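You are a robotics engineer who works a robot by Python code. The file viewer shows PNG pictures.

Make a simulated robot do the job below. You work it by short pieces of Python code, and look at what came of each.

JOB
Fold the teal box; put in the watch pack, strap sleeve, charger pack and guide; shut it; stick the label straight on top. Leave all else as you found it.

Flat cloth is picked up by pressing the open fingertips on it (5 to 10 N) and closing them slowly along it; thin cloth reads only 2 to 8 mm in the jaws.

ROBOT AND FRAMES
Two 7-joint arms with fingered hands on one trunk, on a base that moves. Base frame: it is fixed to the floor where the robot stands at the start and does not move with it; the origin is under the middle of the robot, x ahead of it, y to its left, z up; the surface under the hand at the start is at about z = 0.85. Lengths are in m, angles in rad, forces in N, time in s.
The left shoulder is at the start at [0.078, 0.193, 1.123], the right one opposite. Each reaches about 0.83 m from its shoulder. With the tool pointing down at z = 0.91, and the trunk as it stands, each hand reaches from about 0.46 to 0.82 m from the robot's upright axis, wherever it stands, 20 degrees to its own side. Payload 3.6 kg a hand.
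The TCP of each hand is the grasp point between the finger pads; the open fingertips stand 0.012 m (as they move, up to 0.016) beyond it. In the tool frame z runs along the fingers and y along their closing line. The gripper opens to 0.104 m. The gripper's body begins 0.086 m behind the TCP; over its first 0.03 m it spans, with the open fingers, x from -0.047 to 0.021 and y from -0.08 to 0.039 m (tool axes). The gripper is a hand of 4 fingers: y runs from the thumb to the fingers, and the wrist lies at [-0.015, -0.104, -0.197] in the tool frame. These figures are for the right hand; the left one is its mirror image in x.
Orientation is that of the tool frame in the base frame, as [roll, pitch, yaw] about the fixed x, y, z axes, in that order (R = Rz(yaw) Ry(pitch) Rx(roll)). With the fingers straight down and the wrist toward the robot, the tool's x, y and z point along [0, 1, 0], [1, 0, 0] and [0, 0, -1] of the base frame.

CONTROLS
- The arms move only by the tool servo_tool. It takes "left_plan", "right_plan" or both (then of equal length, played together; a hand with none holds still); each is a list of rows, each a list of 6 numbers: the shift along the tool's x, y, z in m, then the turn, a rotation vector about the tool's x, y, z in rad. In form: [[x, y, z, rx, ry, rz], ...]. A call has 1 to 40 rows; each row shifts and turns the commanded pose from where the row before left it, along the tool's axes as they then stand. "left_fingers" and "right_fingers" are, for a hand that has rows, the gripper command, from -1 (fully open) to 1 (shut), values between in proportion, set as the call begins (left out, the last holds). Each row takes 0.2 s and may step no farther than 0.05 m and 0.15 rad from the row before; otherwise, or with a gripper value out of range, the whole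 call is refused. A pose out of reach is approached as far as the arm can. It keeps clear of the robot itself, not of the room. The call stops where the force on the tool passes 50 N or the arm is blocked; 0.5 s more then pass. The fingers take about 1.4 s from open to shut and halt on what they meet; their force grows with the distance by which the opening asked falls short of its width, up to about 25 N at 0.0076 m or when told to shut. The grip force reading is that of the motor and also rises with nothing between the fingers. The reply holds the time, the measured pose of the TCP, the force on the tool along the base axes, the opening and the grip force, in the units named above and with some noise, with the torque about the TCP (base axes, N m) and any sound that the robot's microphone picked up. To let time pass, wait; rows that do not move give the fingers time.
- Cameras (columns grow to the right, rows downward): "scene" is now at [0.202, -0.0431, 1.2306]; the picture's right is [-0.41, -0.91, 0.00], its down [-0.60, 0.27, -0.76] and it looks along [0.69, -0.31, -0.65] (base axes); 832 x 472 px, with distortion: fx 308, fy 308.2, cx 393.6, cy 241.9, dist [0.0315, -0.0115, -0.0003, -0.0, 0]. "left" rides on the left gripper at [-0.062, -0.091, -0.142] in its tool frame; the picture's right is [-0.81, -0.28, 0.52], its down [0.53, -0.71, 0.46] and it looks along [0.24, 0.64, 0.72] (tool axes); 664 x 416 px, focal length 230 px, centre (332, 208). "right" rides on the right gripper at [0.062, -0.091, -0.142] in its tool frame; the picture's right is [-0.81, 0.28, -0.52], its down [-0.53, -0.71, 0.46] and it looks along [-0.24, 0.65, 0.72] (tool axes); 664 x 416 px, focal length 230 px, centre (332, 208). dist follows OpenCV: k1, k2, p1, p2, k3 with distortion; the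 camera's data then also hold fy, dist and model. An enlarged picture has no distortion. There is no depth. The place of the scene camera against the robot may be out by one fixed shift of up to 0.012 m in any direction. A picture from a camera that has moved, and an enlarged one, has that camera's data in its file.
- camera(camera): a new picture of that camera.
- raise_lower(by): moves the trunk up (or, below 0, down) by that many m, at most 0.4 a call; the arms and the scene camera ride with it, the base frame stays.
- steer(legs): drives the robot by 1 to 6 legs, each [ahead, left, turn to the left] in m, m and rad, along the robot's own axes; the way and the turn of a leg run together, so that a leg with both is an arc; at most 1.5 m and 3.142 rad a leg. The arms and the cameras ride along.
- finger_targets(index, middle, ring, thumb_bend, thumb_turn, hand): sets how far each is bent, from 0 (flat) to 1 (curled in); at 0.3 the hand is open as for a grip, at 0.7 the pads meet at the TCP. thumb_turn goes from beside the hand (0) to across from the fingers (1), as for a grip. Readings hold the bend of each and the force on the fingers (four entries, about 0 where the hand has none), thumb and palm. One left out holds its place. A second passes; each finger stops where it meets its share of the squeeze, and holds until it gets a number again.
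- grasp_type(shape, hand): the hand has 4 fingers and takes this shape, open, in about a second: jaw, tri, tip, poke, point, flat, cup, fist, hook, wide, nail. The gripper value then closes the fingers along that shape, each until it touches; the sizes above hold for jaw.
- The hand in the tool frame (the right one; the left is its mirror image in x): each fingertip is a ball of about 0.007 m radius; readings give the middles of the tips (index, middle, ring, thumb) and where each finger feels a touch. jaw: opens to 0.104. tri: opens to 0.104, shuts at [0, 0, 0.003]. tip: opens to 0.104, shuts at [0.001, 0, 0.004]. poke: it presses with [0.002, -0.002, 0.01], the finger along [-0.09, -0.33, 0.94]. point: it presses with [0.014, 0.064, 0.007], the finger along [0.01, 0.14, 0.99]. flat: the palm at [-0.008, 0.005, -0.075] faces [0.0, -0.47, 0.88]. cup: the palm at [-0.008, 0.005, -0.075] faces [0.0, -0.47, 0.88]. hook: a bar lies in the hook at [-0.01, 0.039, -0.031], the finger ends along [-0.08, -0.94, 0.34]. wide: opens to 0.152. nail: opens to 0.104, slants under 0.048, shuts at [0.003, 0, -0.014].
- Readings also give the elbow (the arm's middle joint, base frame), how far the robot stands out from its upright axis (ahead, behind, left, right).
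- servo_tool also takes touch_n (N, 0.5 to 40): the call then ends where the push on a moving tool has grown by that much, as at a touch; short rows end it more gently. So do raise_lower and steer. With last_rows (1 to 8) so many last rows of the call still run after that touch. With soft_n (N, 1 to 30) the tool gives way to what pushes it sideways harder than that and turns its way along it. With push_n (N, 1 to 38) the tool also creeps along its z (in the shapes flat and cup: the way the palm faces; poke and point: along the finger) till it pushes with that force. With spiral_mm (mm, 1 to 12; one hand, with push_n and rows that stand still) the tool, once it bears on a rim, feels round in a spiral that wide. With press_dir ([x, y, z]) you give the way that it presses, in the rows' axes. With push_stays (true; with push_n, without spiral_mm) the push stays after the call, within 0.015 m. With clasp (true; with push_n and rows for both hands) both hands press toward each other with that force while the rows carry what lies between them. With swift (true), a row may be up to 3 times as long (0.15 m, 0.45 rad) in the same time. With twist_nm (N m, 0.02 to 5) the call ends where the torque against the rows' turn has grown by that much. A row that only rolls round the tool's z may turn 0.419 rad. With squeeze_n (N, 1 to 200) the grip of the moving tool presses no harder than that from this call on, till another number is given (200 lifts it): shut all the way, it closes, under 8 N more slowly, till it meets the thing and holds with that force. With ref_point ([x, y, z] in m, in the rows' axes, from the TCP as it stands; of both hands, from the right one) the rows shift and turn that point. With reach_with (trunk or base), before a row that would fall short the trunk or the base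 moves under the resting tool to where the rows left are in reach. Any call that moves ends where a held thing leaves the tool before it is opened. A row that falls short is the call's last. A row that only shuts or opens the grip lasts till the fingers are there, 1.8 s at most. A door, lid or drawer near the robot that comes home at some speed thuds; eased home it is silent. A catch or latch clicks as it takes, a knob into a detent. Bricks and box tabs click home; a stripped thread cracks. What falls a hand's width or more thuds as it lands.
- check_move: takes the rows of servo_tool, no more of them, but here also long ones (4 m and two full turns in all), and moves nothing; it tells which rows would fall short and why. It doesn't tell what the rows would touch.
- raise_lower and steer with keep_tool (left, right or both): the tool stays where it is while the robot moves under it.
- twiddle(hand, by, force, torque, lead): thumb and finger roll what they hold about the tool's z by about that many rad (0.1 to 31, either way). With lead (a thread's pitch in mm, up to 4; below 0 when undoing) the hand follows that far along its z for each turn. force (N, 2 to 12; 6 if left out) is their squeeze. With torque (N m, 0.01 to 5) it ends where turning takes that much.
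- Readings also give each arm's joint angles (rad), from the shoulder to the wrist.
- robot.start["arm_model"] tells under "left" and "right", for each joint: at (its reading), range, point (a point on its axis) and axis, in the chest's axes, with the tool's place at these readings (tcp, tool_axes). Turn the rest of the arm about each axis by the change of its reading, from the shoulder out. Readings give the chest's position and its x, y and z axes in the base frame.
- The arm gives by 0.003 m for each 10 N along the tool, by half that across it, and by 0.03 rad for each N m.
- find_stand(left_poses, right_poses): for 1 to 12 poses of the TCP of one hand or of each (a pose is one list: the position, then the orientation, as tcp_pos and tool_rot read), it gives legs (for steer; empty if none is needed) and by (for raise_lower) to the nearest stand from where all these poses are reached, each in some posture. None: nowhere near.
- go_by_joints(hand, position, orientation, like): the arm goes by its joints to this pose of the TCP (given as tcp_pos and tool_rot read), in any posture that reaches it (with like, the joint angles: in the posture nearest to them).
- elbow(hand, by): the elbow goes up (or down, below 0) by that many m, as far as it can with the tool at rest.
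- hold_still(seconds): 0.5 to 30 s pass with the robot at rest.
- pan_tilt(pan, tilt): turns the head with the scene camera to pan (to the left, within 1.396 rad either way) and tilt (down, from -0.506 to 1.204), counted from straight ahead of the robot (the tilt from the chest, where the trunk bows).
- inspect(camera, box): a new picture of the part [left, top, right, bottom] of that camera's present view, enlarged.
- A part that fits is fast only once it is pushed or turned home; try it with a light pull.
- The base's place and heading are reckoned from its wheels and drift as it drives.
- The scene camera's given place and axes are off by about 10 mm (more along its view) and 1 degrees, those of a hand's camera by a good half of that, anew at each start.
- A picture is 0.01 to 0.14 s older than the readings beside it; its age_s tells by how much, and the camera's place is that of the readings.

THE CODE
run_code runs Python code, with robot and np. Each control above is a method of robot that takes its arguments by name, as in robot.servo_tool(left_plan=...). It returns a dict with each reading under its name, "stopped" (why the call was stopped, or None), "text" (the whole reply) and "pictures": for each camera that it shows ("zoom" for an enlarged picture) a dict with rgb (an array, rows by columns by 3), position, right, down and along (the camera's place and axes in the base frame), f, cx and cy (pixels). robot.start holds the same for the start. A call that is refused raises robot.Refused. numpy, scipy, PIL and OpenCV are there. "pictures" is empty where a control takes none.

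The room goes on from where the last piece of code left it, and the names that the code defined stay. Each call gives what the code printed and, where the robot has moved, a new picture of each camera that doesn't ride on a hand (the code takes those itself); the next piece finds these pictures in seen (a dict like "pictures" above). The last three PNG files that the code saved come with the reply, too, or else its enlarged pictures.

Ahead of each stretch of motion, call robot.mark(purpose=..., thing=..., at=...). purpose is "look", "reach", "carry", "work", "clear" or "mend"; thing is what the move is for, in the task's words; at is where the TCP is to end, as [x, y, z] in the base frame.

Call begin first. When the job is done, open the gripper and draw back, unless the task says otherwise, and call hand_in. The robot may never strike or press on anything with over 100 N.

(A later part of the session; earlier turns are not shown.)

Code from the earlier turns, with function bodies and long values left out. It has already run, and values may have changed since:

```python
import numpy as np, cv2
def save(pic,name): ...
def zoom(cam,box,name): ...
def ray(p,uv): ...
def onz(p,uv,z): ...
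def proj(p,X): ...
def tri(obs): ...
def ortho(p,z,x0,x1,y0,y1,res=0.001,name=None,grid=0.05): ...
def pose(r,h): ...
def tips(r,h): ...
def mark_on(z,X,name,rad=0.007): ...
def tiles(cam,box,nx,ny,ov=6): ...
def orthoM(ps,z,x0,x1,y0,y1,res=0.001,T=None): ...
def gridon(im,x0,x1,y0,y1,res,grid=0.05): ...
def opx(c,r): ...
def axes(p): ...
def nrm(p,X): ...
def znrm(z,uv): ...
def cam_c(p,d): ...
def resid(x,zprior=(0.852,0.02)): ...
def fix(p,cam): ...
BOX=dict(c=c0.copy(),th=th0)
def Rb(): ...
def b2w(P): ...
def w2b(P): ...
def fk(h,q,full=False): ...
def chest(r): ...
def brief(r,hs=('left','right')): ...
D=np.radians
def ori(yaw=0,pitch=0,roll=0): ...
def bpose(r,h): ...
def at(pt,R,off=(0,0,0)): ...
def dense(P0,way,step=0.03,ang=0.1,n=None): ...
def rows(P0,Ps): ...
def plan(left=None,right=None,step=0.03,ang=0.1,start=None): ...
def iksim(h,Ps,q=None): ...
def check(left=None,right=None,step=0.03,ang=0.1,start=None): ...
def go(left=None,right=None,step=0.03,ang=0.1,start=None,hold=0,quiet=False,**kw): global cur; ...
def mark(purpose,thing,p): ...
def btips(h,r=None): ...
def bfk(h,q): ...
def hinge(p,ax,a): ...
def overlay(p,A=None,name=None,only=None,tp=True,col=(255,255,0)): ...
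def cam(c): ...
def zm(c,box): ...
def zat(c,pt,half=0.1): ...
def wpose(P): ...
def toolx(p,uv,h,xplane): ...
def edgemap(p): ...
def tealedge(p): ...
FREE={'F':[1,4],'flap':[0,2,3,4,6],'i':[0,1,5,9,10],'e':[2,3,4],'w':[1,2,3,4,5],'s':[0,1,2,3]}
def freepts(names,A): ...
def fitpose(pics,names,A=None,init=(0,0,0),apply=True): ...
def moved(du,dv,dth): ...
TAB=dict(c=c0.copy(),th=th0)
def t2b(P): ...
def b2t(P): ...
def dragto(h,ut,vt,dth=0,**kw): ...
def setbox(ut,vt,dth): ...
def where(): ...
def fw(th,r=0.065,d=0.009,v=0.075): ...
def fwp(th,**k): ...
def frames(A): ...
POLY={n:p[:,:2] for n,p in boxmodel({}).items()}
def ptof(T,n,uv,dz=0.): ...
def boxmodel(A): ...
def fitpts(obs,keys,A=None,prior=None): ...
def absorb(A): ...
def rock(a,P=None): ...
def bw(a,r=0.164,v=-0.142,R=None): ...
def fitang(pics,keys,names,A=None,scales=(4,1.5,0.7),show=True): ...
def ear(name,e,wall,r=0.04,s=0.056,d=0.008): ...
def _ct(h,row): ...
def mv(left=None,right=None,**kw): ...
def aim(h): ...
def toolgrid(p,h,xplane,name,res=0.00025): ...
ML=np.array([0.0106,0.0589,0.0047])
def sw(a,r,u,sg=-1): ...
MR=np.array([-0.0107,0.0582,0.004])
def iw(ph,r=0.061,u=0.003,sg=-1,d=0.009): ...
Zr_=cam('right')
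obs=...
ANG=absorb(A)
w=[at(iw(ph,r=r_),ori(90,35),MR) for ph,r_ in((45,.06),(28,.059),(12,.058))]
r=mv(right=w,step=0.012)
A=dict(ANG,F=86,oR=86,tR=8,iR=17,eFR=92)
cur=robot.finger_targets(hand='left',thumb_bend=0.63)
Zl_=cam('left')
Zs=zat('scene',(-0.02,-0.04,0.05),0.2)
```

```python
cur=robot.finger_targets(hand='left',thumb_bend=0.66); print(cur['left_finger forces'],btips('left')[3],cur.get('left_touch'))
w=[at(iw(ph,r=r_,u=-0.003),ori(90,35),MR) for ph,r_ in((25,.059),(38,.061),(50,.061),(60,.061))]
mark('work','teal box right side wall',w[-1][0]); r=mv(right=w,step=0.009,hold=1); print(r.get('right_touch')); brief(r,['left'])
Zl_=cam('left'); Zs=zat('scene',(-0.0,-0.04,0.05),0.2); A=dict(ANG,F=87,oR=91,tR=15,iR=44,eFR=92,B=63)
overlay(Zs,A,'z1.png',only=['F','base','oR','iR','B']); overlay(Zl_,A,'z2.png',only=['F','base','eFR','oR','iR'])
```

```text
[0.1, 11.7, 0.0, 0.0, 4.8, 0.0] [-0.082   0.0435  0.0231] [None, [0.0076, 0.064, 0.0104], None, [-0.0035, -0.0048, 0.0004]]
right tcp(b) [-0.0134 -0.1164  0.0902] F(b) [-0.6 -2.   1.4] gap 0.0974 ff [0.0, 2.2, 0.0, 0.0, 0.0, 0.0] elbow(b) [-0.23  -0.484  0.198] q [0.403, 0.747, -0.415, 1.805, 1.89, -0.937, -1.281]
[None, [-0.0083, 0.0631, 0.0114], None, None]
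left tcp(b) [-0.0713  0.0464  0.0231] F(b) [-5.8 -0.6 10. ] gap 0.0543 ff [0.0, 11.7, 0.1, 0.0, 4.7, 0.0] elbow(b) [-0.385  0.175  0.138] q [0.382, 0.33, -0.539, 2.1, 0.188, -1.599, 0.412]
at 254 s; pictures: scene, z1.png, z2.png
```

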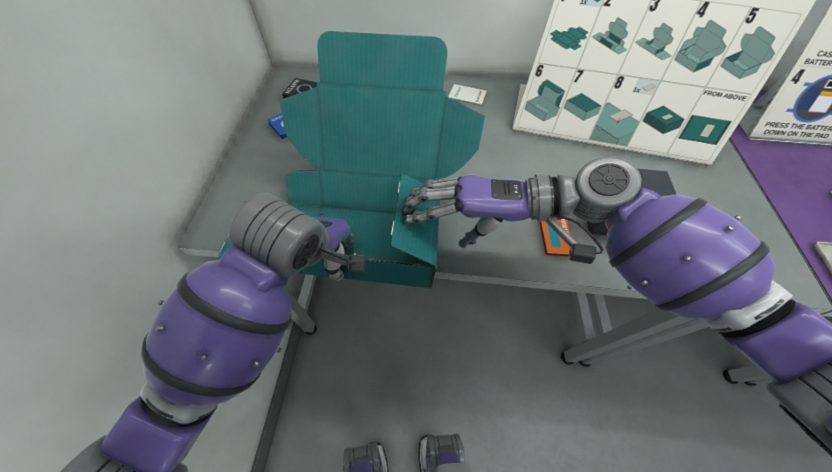

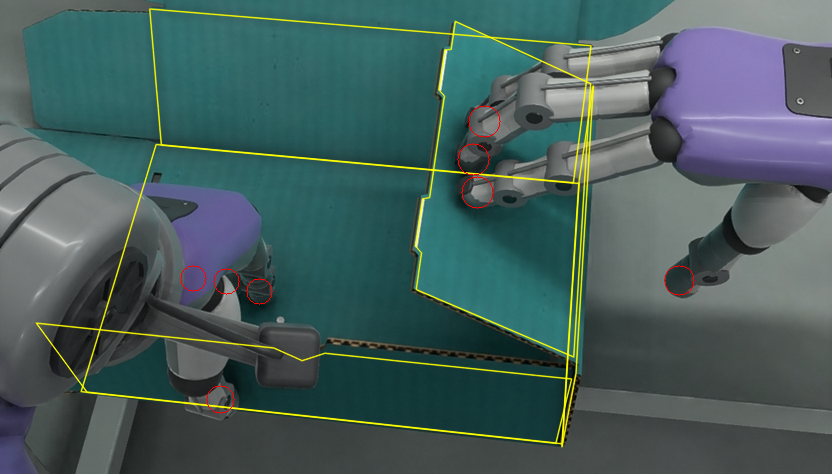

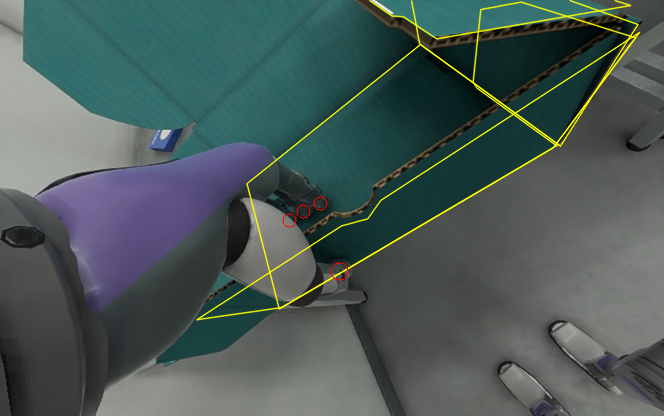

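```python
w=[at(iw(67,r=0.057,u=-0.003),ori(90,35),MR)]
r=mv(right=w,step=0.004); print(r.get('right_touch'))
mark('clear','teal box front wall',bpose(cur,'left')[0]); cur=robot.finger_targets(hand='left',thumb_bend=0.3); brief(cur)
Zl_=cam('left'); Zs=zat('scene',(-0.0,-0.04,0.05),0.2); A=dict(ANG,F=87,oR=91,tR=15,iR=52,eFR=92,B=63)
overlay(Zs,A,'z1.png',only=['F','base','oR','iR','B']); overlay(Zl_,A,'z2.png',only=['F','base','eFR','oR','iR']); save(zat('left',(-0.05,-0.11,0.08),0.07),'z3.png')
```

```text
right tcp(b) [-0.0137 -0.1157  0.0854] F(b) [-0.5 -0.5  2.1] gap 0.097 ff [0.1, 2.9, 0.1, 0.1, 0.1, 0.0] elbow(b) [-0.238 -0.481  0.2  ] q [0.396, 0.74, -0.421, 1.794, 1.883, -0.93, -1.283]
[None, [-0.0098, 0.0618, 0.0108], None, None]
left tcp(b) [-0.0712  0.0462  0.0233] F(b) [-0.8  0.4  9.9] gap 0.0984 ff [0.0, 9.3, 0.1, 0.1, 0.0, 0.1] elbow(b) [-0.383  0.174  0.134] q [0.386, 0.326, -0.539, 2.094, 0.188, -1.602, 0.412]
right tcp(b) [-0.0135 -0.1157  0.0853] F(b) [-0.4 -0.1  2.6] gap 0.097 ff [0.0, 2.8, 0.1, 0.1, 0.0, 0.0] elbow(b) [-0.238 -0.481  0.2  ] q [0.396, 0.74, -0.421, 1.794, 1.883, -0.932, -1.285]
at 258 s; pictures: scene, z1.png, z2.png, z3.png
```

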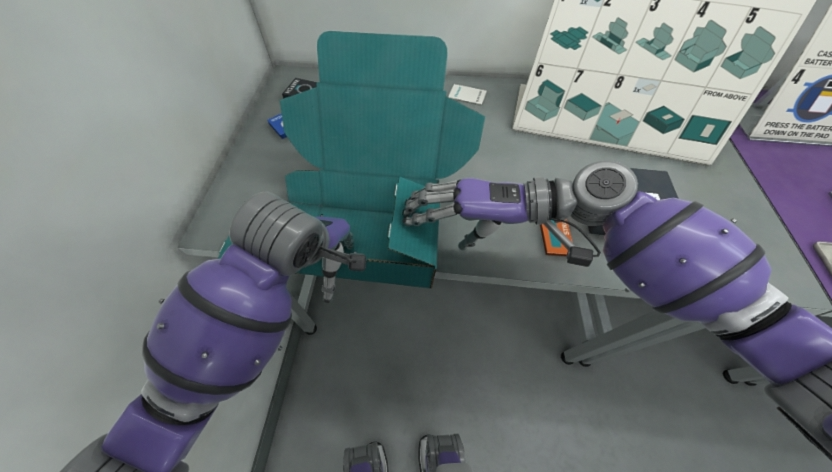

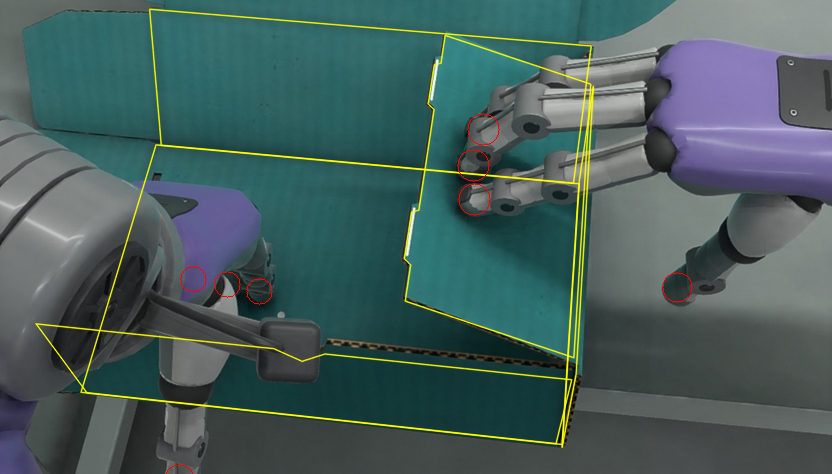

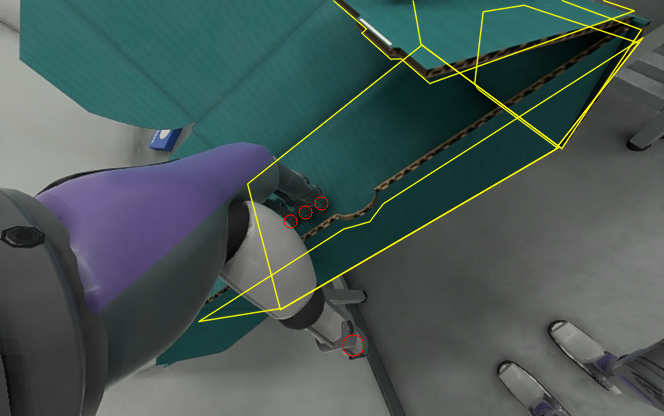

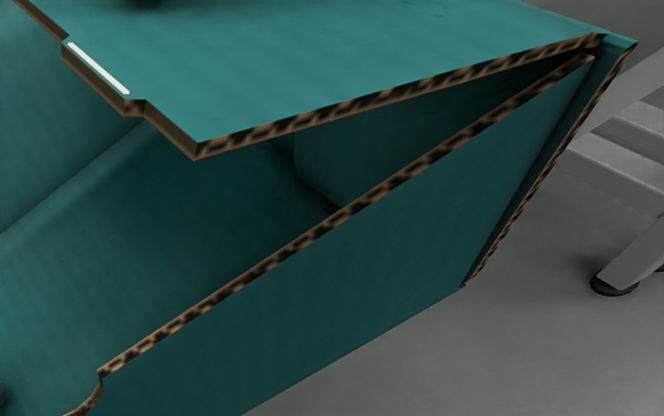

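```python
import inspect as _i
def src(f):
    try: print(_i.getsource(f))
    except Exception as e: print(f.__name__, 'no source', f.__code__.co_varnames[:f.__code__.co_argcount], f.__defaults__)
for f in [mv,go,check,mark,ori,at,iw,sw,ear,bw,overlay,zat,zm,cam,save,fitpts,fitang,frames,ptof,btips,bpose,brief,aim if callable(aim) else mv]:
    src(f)
print(ANG); print(BOX); print(TAB)
```

```text
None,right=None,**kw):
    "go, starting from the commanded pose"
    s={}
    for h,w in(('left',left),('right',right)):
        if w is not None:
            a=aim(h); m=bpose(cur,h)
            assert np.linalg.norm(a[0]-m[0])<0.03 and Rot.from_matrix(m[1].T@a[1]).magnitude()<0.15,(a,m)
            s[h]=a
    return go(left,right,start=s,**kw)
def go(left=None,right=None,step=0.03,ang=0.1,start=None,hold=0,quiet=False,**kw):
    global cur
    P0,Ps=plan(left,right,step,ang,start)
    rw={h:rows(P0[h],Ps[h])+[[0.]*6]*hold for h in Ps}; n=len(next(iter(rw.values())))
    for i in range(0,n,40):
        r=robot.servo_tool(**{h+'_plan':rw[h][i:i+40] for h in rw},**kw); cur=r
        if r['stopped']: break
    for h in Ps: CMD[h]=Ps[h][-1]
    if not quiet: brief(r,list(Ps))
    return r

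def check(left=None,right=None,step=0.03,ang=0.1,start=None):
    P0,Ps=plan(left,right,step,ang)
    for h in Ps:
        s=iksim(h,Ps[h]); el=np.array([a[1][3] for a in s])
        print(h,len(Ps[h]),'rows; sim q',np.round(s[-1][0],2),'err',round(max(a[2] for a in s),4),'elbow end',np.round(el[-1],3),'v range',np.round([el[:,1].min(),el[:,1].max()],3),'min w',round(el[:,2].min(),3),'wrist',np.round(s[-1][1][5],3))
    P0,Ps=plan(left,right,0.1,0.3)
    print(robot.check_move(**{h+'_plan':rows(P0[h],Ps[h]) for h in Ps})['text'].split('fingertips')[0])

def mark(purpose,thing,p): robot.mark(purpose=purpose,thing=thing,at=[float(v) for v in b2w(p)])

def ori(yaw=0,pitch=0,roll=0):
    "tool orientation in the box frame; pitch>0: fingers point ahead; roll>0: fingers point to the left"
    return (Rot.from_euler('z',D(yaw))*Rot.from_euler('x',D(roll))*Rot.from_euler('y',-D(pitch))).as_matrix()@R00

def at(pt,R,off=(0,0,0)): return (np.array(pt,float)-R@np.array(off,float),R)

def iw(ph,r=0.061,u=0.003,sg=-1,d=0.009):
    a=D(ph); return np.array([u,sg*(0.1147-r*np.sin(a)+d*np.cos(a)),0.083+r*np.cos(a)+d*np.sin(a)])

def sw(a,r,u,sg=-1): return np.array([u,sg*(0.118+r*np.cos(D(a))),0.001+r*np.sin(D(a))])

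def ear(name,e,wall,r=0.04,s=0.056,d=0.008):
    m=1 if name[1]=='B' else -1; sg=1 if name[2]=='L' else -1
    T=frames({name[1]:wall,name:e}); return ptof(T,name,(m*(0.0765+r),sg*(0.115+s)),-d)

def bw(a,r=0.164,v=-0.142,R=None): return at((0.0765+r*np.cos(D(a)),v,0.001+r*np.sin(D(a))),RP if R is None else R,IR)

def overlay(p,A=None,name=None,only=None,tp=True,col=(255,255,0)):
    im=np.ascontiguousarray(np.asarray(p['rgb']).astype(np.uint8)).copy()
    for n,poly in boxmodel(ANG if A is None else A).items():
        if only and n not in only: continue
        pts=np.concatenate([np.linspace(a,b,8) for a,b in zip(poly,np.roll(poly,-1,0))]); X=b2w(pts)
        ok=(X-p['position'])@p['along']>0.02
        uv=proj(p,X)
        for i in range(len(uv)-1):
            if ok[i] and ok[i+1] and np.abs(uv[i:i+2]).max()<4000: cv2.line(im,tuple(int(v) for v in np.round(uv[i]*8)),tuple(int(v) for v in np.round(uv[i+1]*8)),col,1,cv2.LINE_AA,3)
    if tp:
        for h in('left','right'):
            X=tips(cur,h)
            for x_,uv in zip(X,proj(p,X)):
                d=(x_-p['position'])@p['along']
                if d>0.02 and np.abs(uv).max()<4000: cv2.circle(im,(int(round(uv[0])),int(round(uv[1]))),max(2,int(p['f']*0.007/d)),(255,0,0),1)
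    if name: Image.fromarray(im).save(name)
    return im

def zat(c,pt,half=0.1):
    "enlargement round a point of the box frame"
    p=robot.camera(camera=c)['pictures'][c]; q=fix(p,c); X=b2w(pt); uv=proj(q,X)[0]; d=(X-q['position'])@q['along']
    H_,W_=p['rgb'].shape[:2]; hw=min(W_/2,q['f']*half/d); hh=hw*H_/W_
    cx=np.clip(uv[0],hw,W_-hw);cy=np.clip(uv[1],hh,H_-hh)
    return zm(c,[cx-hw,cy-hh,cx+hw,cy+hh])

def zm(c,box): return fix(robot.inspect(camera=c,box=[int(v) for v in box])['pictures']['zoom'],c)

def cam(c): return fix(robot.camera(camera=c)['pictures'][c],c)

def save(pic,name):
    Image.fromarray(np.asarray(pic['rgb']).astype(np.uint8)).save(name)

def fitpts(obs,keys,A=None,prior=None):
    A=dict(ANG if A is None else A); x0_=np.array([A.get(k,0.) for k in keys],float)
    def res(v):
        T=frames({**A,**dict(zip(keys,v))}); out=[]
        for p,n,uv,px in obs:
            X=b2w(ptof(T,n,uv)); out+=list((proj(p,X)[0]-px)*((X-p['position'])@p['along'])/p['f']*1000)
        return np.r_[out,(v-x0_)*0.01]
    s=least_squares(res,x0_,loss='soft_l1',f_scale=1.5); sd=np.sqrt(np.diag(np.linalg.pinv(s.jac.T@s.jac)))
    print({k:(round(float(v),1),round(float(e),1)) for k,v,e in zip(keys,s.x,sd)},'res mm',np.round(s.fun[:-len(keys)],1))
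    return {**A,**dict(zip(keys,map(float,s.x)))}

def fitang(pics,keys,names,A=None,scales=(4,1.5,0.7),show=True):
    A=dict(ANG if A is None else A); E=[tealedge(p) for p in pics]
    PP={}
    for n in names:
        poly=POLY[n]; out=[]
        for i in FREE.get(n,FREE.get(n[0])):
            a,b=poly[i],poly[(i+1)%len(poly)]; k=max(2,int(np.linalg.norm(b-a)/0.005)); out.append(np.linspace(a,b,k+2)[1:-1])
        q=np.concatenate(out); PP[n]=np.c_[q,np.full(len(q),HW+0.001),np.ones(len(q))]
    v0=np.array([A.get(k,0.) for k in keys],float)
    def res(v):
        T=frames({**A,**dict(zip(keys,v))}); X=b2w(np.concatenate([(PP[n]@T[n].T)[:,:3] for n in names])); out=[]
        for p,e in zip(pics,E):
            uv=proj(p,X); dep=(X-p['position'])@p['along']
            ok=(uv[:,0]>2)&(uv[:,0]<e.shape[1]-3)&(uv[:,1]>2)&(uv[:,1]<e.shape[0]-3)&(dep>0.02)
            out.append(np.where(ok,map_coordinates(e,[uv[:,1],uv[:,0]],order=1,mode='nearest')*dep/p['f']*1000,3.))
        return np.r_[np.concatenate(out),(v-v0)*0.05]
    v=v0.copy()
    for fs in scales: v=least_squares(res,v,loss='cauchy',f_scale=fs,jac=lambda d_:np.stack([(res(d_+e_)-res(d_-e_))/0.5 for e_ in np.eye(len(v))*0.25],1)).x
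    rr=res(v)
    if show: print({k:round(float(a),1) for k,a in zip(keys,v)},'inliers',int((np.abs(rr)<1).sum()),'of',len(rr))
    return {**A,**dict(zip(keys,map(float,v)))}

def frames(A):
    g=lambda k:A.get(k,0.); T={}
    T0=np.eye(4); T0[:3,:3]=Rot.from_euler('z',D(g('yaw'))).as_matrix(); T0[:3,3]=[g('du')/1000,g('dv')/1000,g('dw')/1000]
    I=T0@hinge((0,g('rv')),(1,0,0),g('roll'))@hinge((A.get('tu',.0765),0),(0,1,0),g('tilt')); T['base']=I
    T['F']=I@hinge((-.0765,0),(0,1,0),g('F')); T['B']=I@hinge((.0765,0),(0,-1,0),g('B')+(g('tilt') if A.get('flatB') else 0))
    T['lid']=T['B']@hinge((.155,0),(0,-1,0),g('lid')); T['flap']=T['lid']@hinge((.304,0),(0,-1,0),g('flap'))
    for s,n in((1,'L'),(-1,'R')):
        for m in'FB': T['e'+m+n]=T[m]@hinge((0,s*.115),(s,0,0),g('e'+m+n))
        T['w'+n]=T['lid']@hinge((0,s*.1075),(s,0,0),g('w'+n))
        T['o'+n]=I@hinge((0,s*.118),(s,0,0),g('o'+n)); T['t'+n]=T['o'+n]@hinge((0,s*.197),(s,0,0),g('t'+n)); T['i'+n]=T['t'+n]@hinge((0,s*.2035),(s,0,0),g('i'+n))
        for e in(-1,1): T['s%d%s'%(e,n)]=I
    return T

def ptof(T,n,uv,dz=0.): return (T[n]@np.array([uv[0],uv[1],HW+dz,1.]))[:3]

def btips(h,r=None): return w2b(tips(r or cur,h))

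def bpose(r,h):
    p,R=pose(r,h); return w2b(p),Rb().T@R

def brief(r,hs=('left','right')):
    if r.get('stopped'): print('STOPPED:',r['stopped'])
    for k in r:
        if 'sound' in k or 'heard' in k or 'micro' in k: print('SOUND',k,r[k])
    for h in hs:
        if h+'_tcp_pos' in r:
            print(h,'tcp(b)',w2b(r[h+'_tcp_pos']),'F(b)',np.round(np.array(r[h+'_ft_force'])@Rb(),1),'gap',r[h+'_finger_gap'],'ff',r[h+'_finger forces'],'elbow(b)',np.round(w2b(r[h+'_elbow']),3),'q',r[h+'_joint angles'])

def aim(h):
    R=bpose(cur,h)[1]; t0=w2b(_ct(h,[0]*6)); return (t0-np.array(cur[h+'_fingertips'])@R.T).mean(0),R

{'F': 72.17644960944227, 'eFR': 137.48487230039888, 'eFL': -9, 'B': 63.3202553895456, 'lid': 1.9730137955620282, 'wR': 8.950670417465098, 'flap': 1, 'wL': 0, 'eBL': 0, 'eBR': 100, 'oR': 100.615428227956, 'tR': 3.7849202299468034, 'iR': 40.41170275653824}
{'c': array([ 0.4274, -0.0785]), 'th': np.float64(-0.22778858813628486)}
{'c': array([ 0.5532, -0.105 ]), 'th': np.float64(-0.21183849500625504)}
at 258 s; pictures: none, as the robot has not moved
```

```python
ANG.update(F=92,eFR=90,eBR=96,oR=91,tR=5,iR=62)
ps=cam('scene');pl=cam('left');pr=cam('right')
z=zat('scene',(0.03,-0.02,0.08),0.3)
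overlay(z,None,'a.png'); save(pl,'b.png'); save(pr,'c.png')
brief(cur); print(btips('left'),btips('right'))
print(list(cur.keys()))
```

```text
left tcp(b) [-0.0712  0.0462  0.0233] F(b) [-0.8  0.4  9.9] gap 0.0984 ff [0.0, 9.3, 0.1, 0.1, 0.0, 0.1] elbow(b) [-0.383  0.174  0.134] q [0.386, 0.326, -0.539, 2.094, 0.188, -1.602, 0.412]
right tcp(b) [-0.0135 -0.1157  0.0853] F(b) [-0.4 -0.1  2.6] gap 0.097 ff [0.0, 2.8, 0.1, 0.1, 0.0, 0.0] elbow(b) [-0.238 -0.481  0.2  ] q [0.396, 0.74, -0.421, 1.794, 1.883, -0.932, -1.285]
[[-0.015   0.0395  0.0099]
 [-0.0126  0.057   0.0092]
 [-0.0128  0.0739  0.0119]
 [-0.1256  0.051   0.031 ]] [[-0.0194 -0.0675  0.1155]
 [-0.0021 -0.065   0.115 ]
 [ 0.0148 -0.0677  0.1194]
 [-0.0133 -0.163   0.0503]]
['stopped', 'text', 'time_s', 'left_tcp_pos', 'left_tool_rot', 'left_ft_force', 'left_mean force', 'left_wrist_torque', 'left_finger_gap', 'left_grip_force', 'left_shape', 'left_bend', 'left_finger forces', 'left_fingertips', 'left_touch', 'left_joint angles', 'left_elbow', 'right_tcp_pos', 'right_tool_rot', 'right_ft_force', 'right_mean force', 'right_wrist_torque', 'right_finger_gap', 'right_grip_force', 'right_shape', 'right_bend', 'right_finger forces', 'right_fingertips', 'right_touch', 'right_joint angles', 'right_elbow', 'trunk travel left (down, up)', 'robot x, y, heading', 'stands out', 'chest position', 'chest axes', 'head pan, tilt', 'pictures']
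at 261 s; pictures: a.png, b.png, c.png
```

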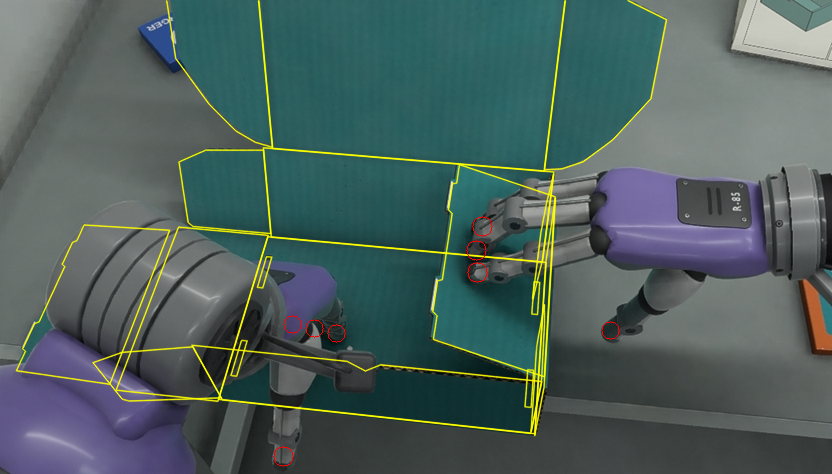

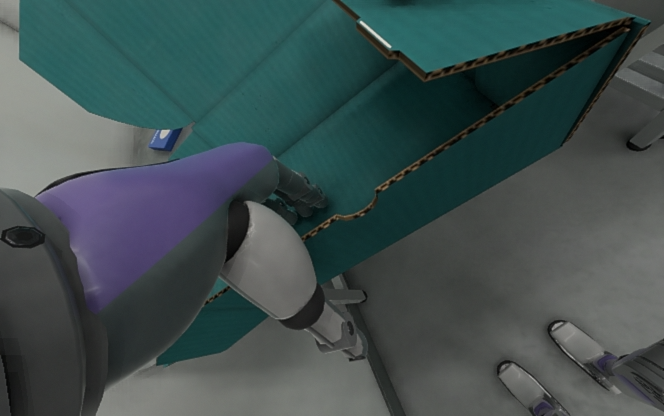

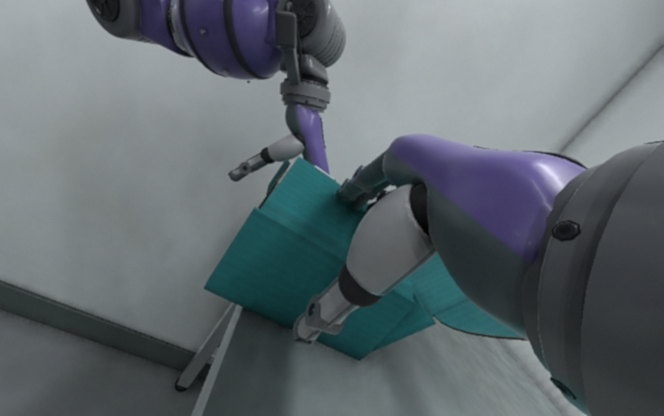

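```python
def fl(a,r=0.283,v=0.05,p=10): return at((0.0765+r*np.cos(D(a)),v,0.001+r*np.sin(D(a))),ori(0,p),ML)
T=frames(ANG); print(ptof(T,'flap',(0.376,0.05)))
P=[((-0.071,0.046,0.075),ori(0,-8)),((-0.055,0.046,0.135),ori(0,0)),((0.02,0.043,0.24),ori(0,10)),at((0.16,0.05,0.30),ori(0,12),ML),at((0.215,0.05,0.295),ori(0,10),ML),at((0.228,0.05,0.272),ori(0,8),ML),fl(59.5,p=8)]
P2=[fl(a,p=8+(a-60)*0.4) for a in (63,67,71,75,79,82,84)]
for p in P+P2: print(np.round(p[0],3))
check(left=P+P2)
```

```text
[0.203  0.05   0.2724]
[-0.071  0.046  0.075]
[-0.055  0.046  0.135]
[0.02  0.043 0.24 ]
[0.101 0.039 0.292]
[0.156 0.039 0.289]
[0.169 0.039 0.268]
[0.161 0.039 0.241]
[0.146 0.039 0.248]
[0.128 0.039 0.255]
[0.11  0.039 0.261]
[0.091 0.039 0.265]
[0.073 0.039 0.267]
[0.058 0.039 0.269]
[0.049 0.039 0.269]
Traceback (most recent call last):
  File "code16", line 44, in check
    P0,Ps=plan(left,right,step,ang)
          ~~~~^^^^^^^^^^^^^^^^^^^^^
  File "code16", line 28, in plan
    n=max(len(dense(P0[h],W[h],step,ang)) for h in W)
  File "code16", line 28, in <genexpr>
    n=max(len(dense(P0[h],W[h],step,ang)) for h in W)
              ~~~~~^^^^^^^^^^^^^^^^^^^^^
  File "code16", line 11, in dense
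    W=[P0]+list(way); cost=[max(np.linalg.norm(b[0]-a[0])/step,Rot.from_matrix(a[1].T@b[1]).magnitude()/ang,1e-6) for a,b in zip(W[:-1],W[1:])]
                                               ~~~~^~~~~
TypeError: unsupported operand type(s) for -: 'tuple' and 'tuple'
at 261 s; pictures: none, as the robot has not moved
```

```python
def PZ(p,R): return (np.array(p,float),R)
P=[PZ((-0.071,0.046,0.075),ori(0,-8)),PZ((-0.055,0.046,0.135),ori(0,0)),PZ((0.02,0.043,0.24),ori(0,10)),at((0.16,0.05,0.30),ori(0,12),ML),at((0.215,0.05,0.295),ori(0,10),ML),at((0.228,0.05,0.272),ori(0,8),ML),fl(59.5,p=8)]
check(left=P); check(left=P+P2)
```

```text
left 18 rows; sim q [ 1.1   0.06 -0.47  1.61  0.23 -1.58  0.32] err 0.0 elbow end [-0.183  0.138  0.245] v range [0.135 0.178] min w 0.139 wrist [0.03  0.054 0.422]
every row is in reach
left 
left 25 rows; sim q [ 0.86  0.18 -0.46  2.23  0.17 -1.76  0.4 ] err 0.0003 elbow end [-0.244  0.163  0.193] v range [0.135 0.178] min w 0.139 wrist [-0.111  0.054  0.426]
every row is in reach
left
at 263 s; pictures: scene
```

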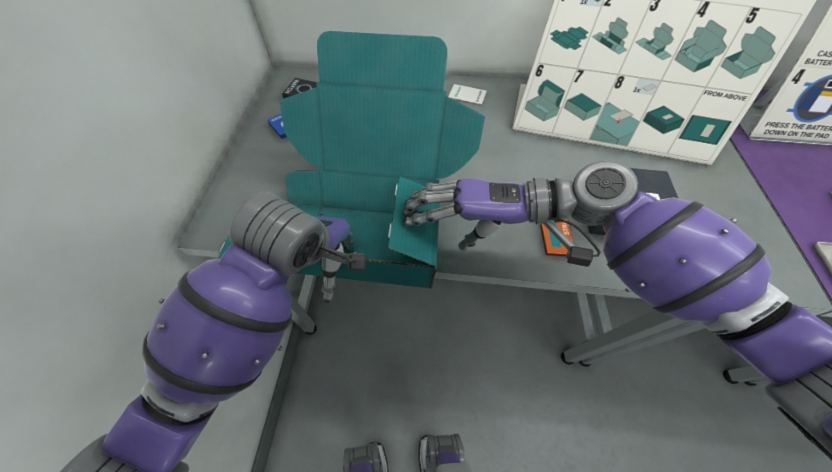

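```python
mark('reach','lid of the teal box',P[-1][0])
r=mv(left=P,step=0.035,ang=0.1)
brief(cur,['right']); print(btips('left'))
z=zat('scene',(0.05,-0.02,0.12),0.33)
overlay(z,None,'a.png'); save(cam('left'),'b.png')
```

```text
left tcp(b) [0.169  0.0389 0.2364] F(b) [-0.4 -0.2  0.6] gap 0.1035 ff [0.7, 0.0, 0.0, 0.0, 0.0, 0.0] elbow(b) [-0.176  0.185  0.277] q [1.23, 0.216, -0.707, 1.55, 0.438, -1.491, 0.513]
right tcp(b) [-0.0128 -0.1158  0.0832] F(b) [-0.7  0.2  1.4] gap 0.0974 ff [0.0, 1.3, 0.1, 0.1, 0.1, 0.0] elbow(b) [-0.235 -0.483  0.201] q [0.396, 0.74, -0.422, 1.792, 1.88, -0.93, -1.283]
[[0.2283 0.0324 0.2398]
 [0.2299 0.0494 0.241 ]
 [0.2279 0.067  0.2428]
 [0.1103 0.0435 0.2282]]
at 267 s; pictures: scene, a.png, b.png
```

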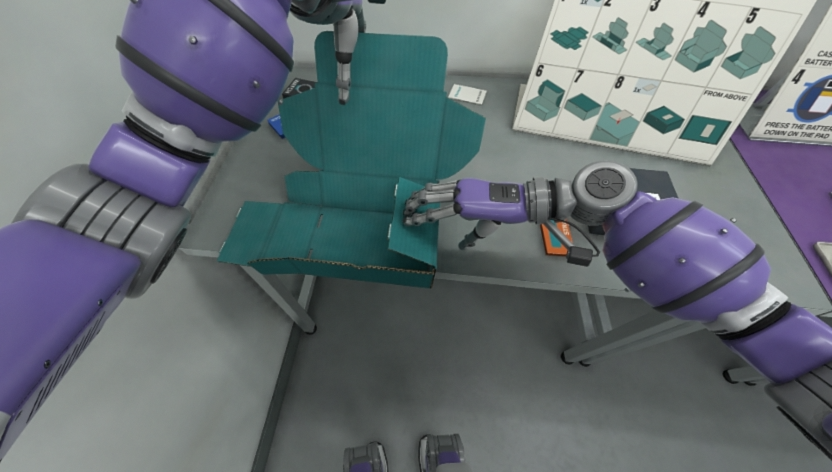

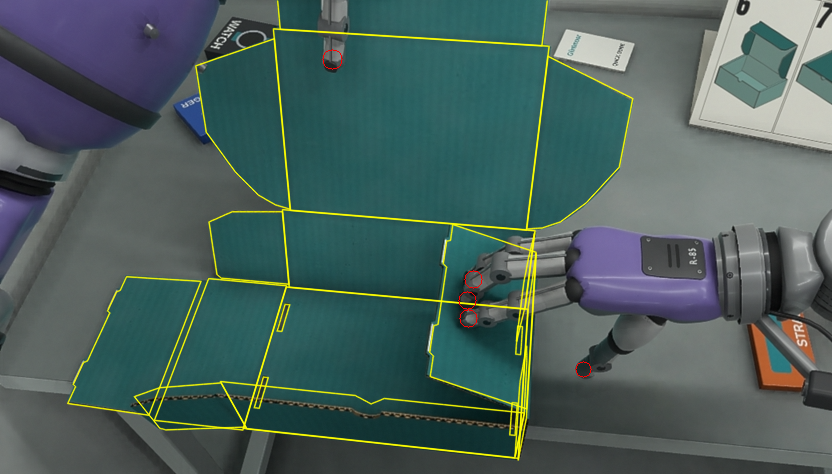

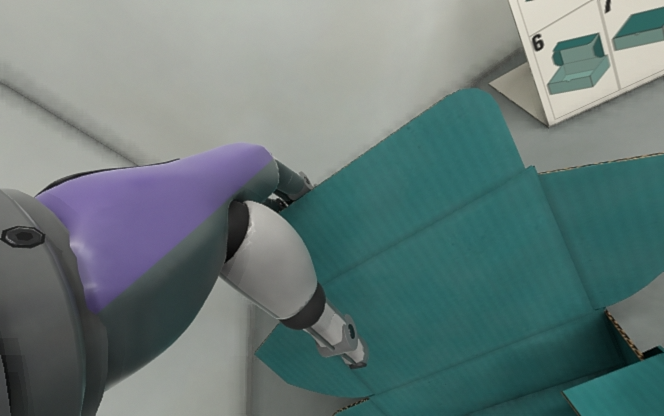

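```python
z=zat('scene',(0.0,-0.06,0.07),0.14); pr=cam('right'); pl=cam('left')
A=dict(ANG); A['F']=83
A=fitang([z,pr,pl],['F','oR','iR','B'],['F','iR','oR','lid','flap','wR'],A)
overlay(z,A,'a.png'); save(z,'b.png'); overlay(pr,A,'c.png')
```

```text
Traceback (most recent call last):
  File "code88", line 3, in <module>
    A=fitang([z,pr,pl],['F','oR','iR','B'],['F','iR','oR','lid','flap','wR'],A)
  File "code58", line 7, in fitang
    for i in FREE.get(n,FREE.get(n[0])):
             ~~~~~~~~^^^^^^^^^^^^^^^^^^
TypeError: 'NoneType' object is not iterable
at 269 s; pictures: 459_zoom.png
```

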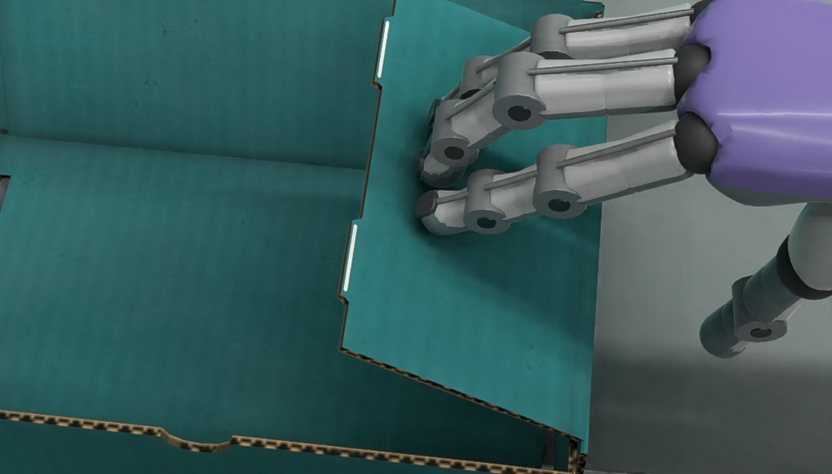

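```python
print(FREE)
A=fitang([z,pr,pl],['F','oR','iR','B'],['F','iR','flap','wR'],A)
z2=zat('scene',(-0.06,-0.1,0.05),0.09)
overlay(z,A,'a.png'); overlay(z2,A,'b.png'); overlay(pr,A,'c.png')
```

```text
{'F': [1, 4], 'flap': [0, 2, 3, 4, 6], 'i': [0, 1, 5, 9, 10], 'e': [2, 3, 4], 'w': [1, 2, 3, 4, 5], 's': [0, 1, 2, 3], 'lid': [], 'B': []}
{'F': 83.8, 'oR': 93.4, 'iR': 57.4, 'B': 63.9} inliers 115 of 547
at 271 s; pictures: a.png, b.png, c.png
```

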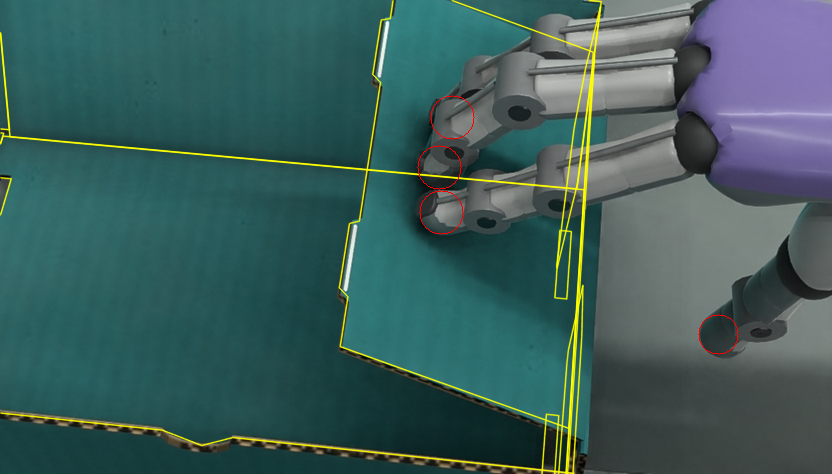

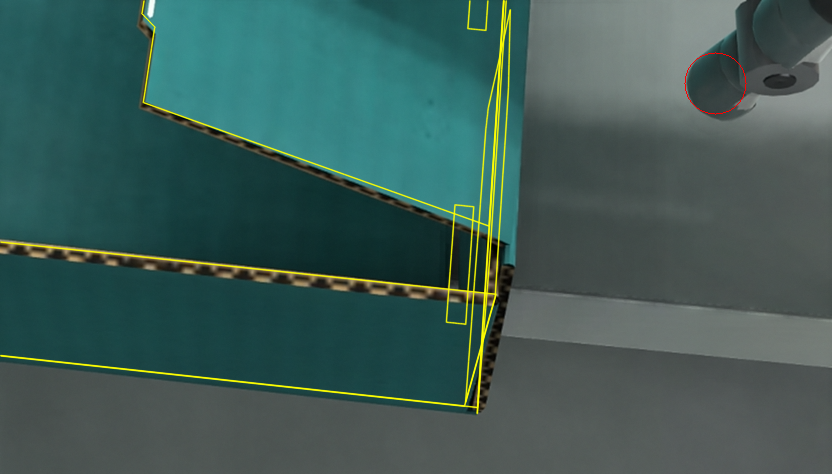

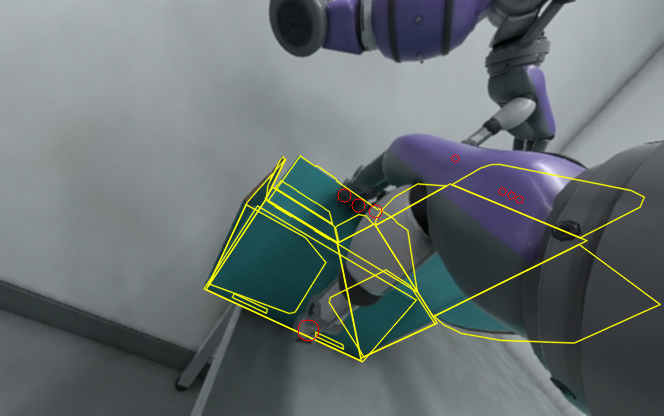

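```python
ANG.update(F=84,oR=91.5,iR=60)
def fe(a,p,v=0.05,off=(0.0269,-0.0314)):
    E=np.array([0.0765+0.2995*np.cos(D(a)),0.001+0.2995*np.sin(D(a))]); c,s=np.cos(D(p-8)),np.sin(D(p-8))
    o=np.array([c*off[0]-s*off[1],s*off[0]+c*off[1]]); t=E+o
    return at((t[0],v,t[1]+0.003),ori(0,p),ML)
P2=[fe(a,8+(a-65)*0.25) for a in (68,72,76,80,84,87,89)]
mark('work','back wall of the teal box',P2[-1][0])
r=mv(left=P2,step=0.015,ang=0.1,hold=2)
brief(cur,['right']); print(btips('left'))
z=zat('scene',(0.03,-0.04,0.10),0.26); pl=cam('left'); pr=cam('right')
A=dict(ANG); A['B']=86
A=fitang([z,pl,pr],['F','B','lid'],['F','flap','wR','wL','eBL'],A)
overlay(z,A,'a.png'); overlay(pl,A,'b.png'); overlay(pr,A,'c.png')
```

```text
left tcp(b) [0.0537 0.0388 0.264 ] F(b) [ 0.4  0.1 -0.1] gap 0.1033 ff [0.3, 0.0, 0.0, 0.0, 0.0, 0.1] elbow(b) [-0.227  0.229  0.245] q [1.051, 0.396, -0.679, 2.166, 0.389, -1.719, 0.686]
right tcp(b) [-0.0127 -0.116   0.083 ] F(b) [ 0.3 -0.2  1.3] gap 0.0974 ff [0.0, 1.6, 0.0, 0.0, 0.1, 0.0] elbow(b) [-0.236 -0.481  0.2  ] q [0.396, 0.74, -0.422, 1.792, 1.88, -0.93, -1.283]
[[ 0.1122  0.0325  0.2744]
 [ 0.1136  0.0495  0.2759]
 [ 0.1113  0.0671  0.2776]
 [-0.0035  0.0432  0.2489]]
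{'F': 81.0, 'B': 84.5, 'lid': 5.4} inliers 163 of 597
at 274 s; pictures: scene, a.png, b.png, c.png
```

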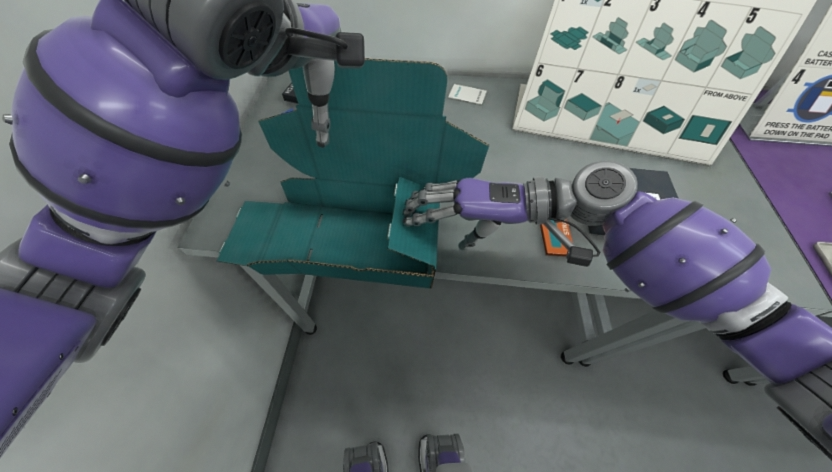

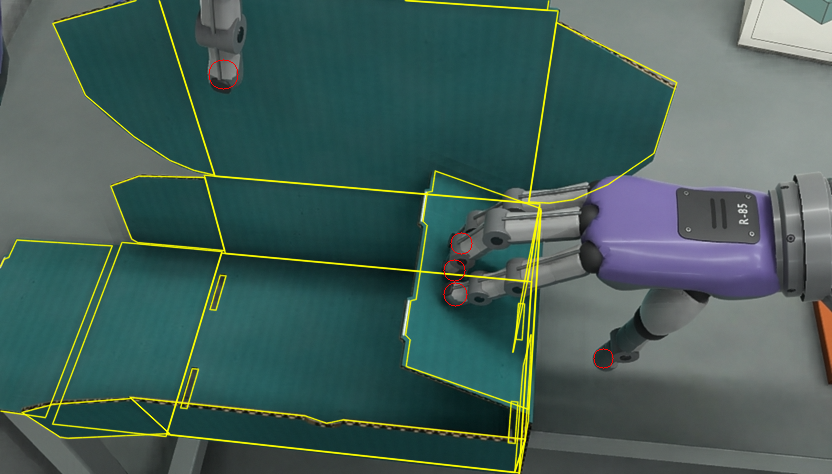

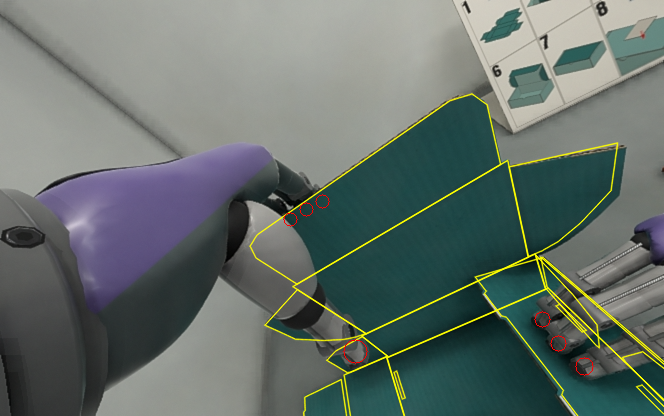

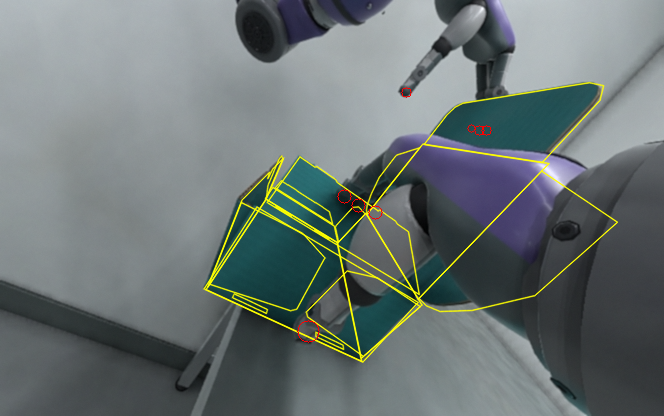

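```python
ANG.update(F=81,B=84.5,lid=5.4)
PR=[at(iw(ph,r,-0.002),ori(90,p),MR) for ph,r,p in ((75,.056,32),(85,.054,28),(96,.052,25))]
PL=[fe(91.5,14.5)]
mark('work','right side wall of the teal box',PR[-1][0])
r=mv(left=PL,right=PR,step=0.008,ang=0.05,hold=2)
print(btips('right'))
z=zat('scene',(0.0,-0.07,0.07),0.15); pl=cam('left'); pr=cam('right')
A=dict(ANG); A.update(B=86.5,iR=85,tR=10,F=83)
A=fitang([z,pl,pr],['F','B','lid','oR','iR'],['F','flap','wR','wL','eBL','iR'],A)
save(z,'a.png'); overlay(pl,A,'b.png'); overlay(pr,A,'c.png')
```

```text
left tcp(b) [0.0403 0.0405 0.2654] F(b) [1.2 0.3 0.4] gap 0.1033 ff [0.5, 0.0, 0.1, 0.0, 0.0, 0.0] elbow(b) [-0.236  0.232  0.239] q [1.023, 0.415, -0.67, 2.227, 0.384, -1.733, 0.703]
right tcp(b) [-0.011  -0.1168  0.0663] F(b) [0.3 1.1 2.3] gap 0.0974 ff [1.3, 2.1, 0.0, 0.0, 0.0, 0.0] elbow(b) [-0.216 -0.483  0.207] q [0.483, 0.77, -0.531, 1.822, 1.684, -0.92, -1.098]
[[-0.0171 -0.0641  0.0878]
 [ 0.0002 -0.0617  0.0869]
 [ 0.0171 -0.0635  0.0916]
 [-0.0106 -0.1693  0.0399]]
{'F': 82.2, 'B': 89.2, 'lid': 2.6, 'oR': 82.1, 'iR': 79.4} inliers 136 of 737
at 276 s; pictures: scene, a.png, b.png, c.png
```

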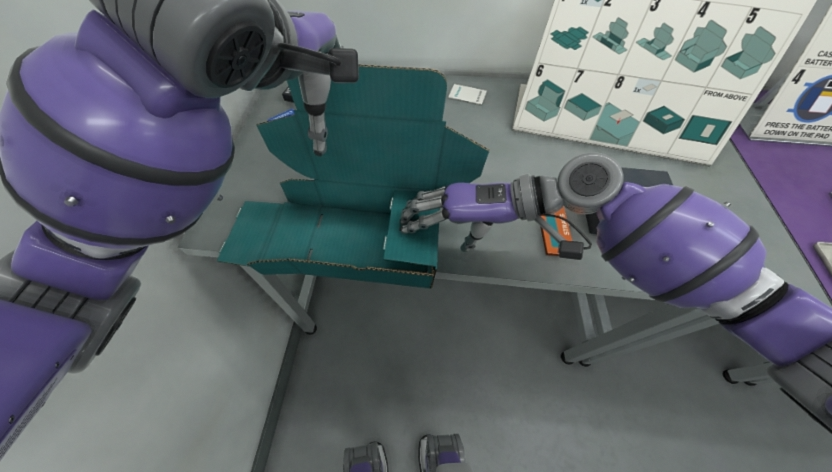

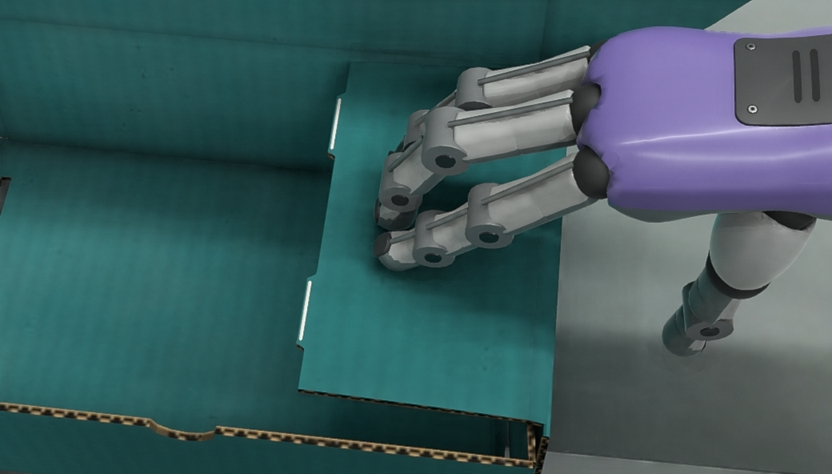

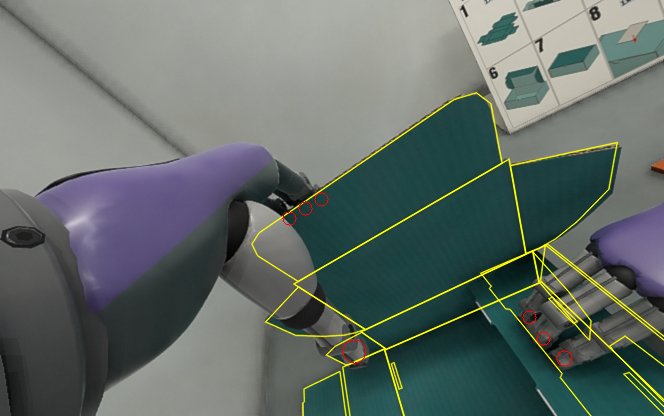

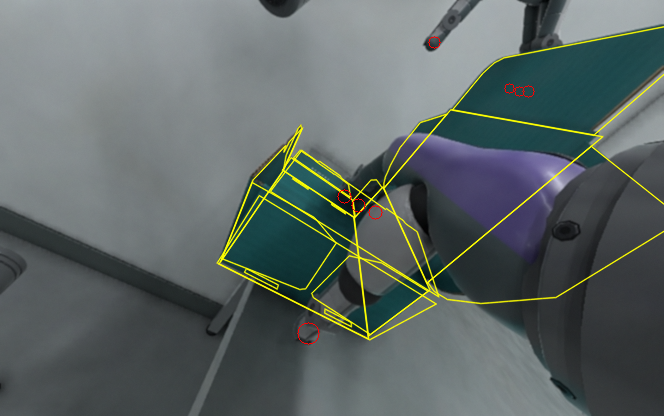

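```python
print(POLY['iR'],POLY['oR'],POLY['eFR'],POLY['tR'])
A=dict(ANG); A.update(B=88,lid=3,iR=88,tR=8,F=82,oR=90)
A=fitpts([(z,'iR',(-0.071,-0.279),(299,389)),(z,'iR',(0.071,-0.279),(349,62)),(z,'iR',(-0.074,-0.2035),(545,421)),(z,'oR',(-0.0765,-0.197),(546,436))],['oR','tR','iR'],A)
z2=zat('scene',(-0.075,-0.11,0.07),0.05); zl=zat('left',(0.0,-0.1,0.06),0.13); zr=zat('right',(-0.05,-0.118,0.05),0.1)
save(z2,'a.png'); overlay(zl,A,'b.png'); overlay(zr,A,'c.png')
```

```text
Traceback (most recent call last):
  File "code92", line 1, in <module>
    print(POLY['iR'],POLY['oR'],POLY['eFR'],POLY['tR'])
                                            ~~~~^^^^^^
KeyError: 'tR'
at 276 s; pictures: none, as the robot has not moved
```

```python
print(POLY['iR'],POLY['oR'],POLY['eFR'])
A=dict(ANG); A.update(B=88,lid=3,iR=88,tR=8,F=82,oR=90)
A=fitpts([(z,'iR',(-0.071,-0.279),(299,389)),(z,'iR',(0.071,-0.279),(349,62)),(z,'iR',(-0.074,-0.2035),(545,421)),(z,'oR',(-0.0765,-0.197),(546,436))],['oR','tR','iR'],A)
z2=zat('scene',(-0.075,-0.11,0.07),0.05); zl=zat('left',(0.0,-0.1,0.06),0.13); zr=zat('right',(-0.05,-0.118,0.05),0.1)
save(z2,'a.png'); overlay(zl,A,'b.png'); overlay(zr,A,'c.png')
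```

```text
[[-0.0738 -0.2035]
 [-0.071  -0.279 ]
 [-0.054  -0.279 ]
 [-0.052  -0.282 ]
 [-0.029  -0.282 ]
 [-0.027  -0.279 ]
 [ 0.027  -0.279 ]
 [ 0.029  -0.282 ]
 [ 0.052  -0.282 ]
 [ 0.054  -0.279 ]
 [ 0.071  -0.279 ]
 [ 0.0738 -0.2035]] [[-0.078 -0.118]
 [ 0.078 -0.118]
 [ 0.078 -0.197]
 [-0.078 -0.197]] [[-0.0797 -0.115 ]
 [-0.0797 -0.183 ]
 [-0.083  -0.187 ]
 [-0.137  -0.187 ]
 [-0.149  -0.163 ]
 [-0.153  -0.115 ]]
{'oR': (89.7, 0.5), 'tR': (73.2, 19.9), 'iR': (18.4, 21.2)} res mm [ 0.6  0.2  1.1 -0.2 -5.3 -0.7  0.2 -1.8]
at 276 s; pictures: a.png, b.png, c.png
```

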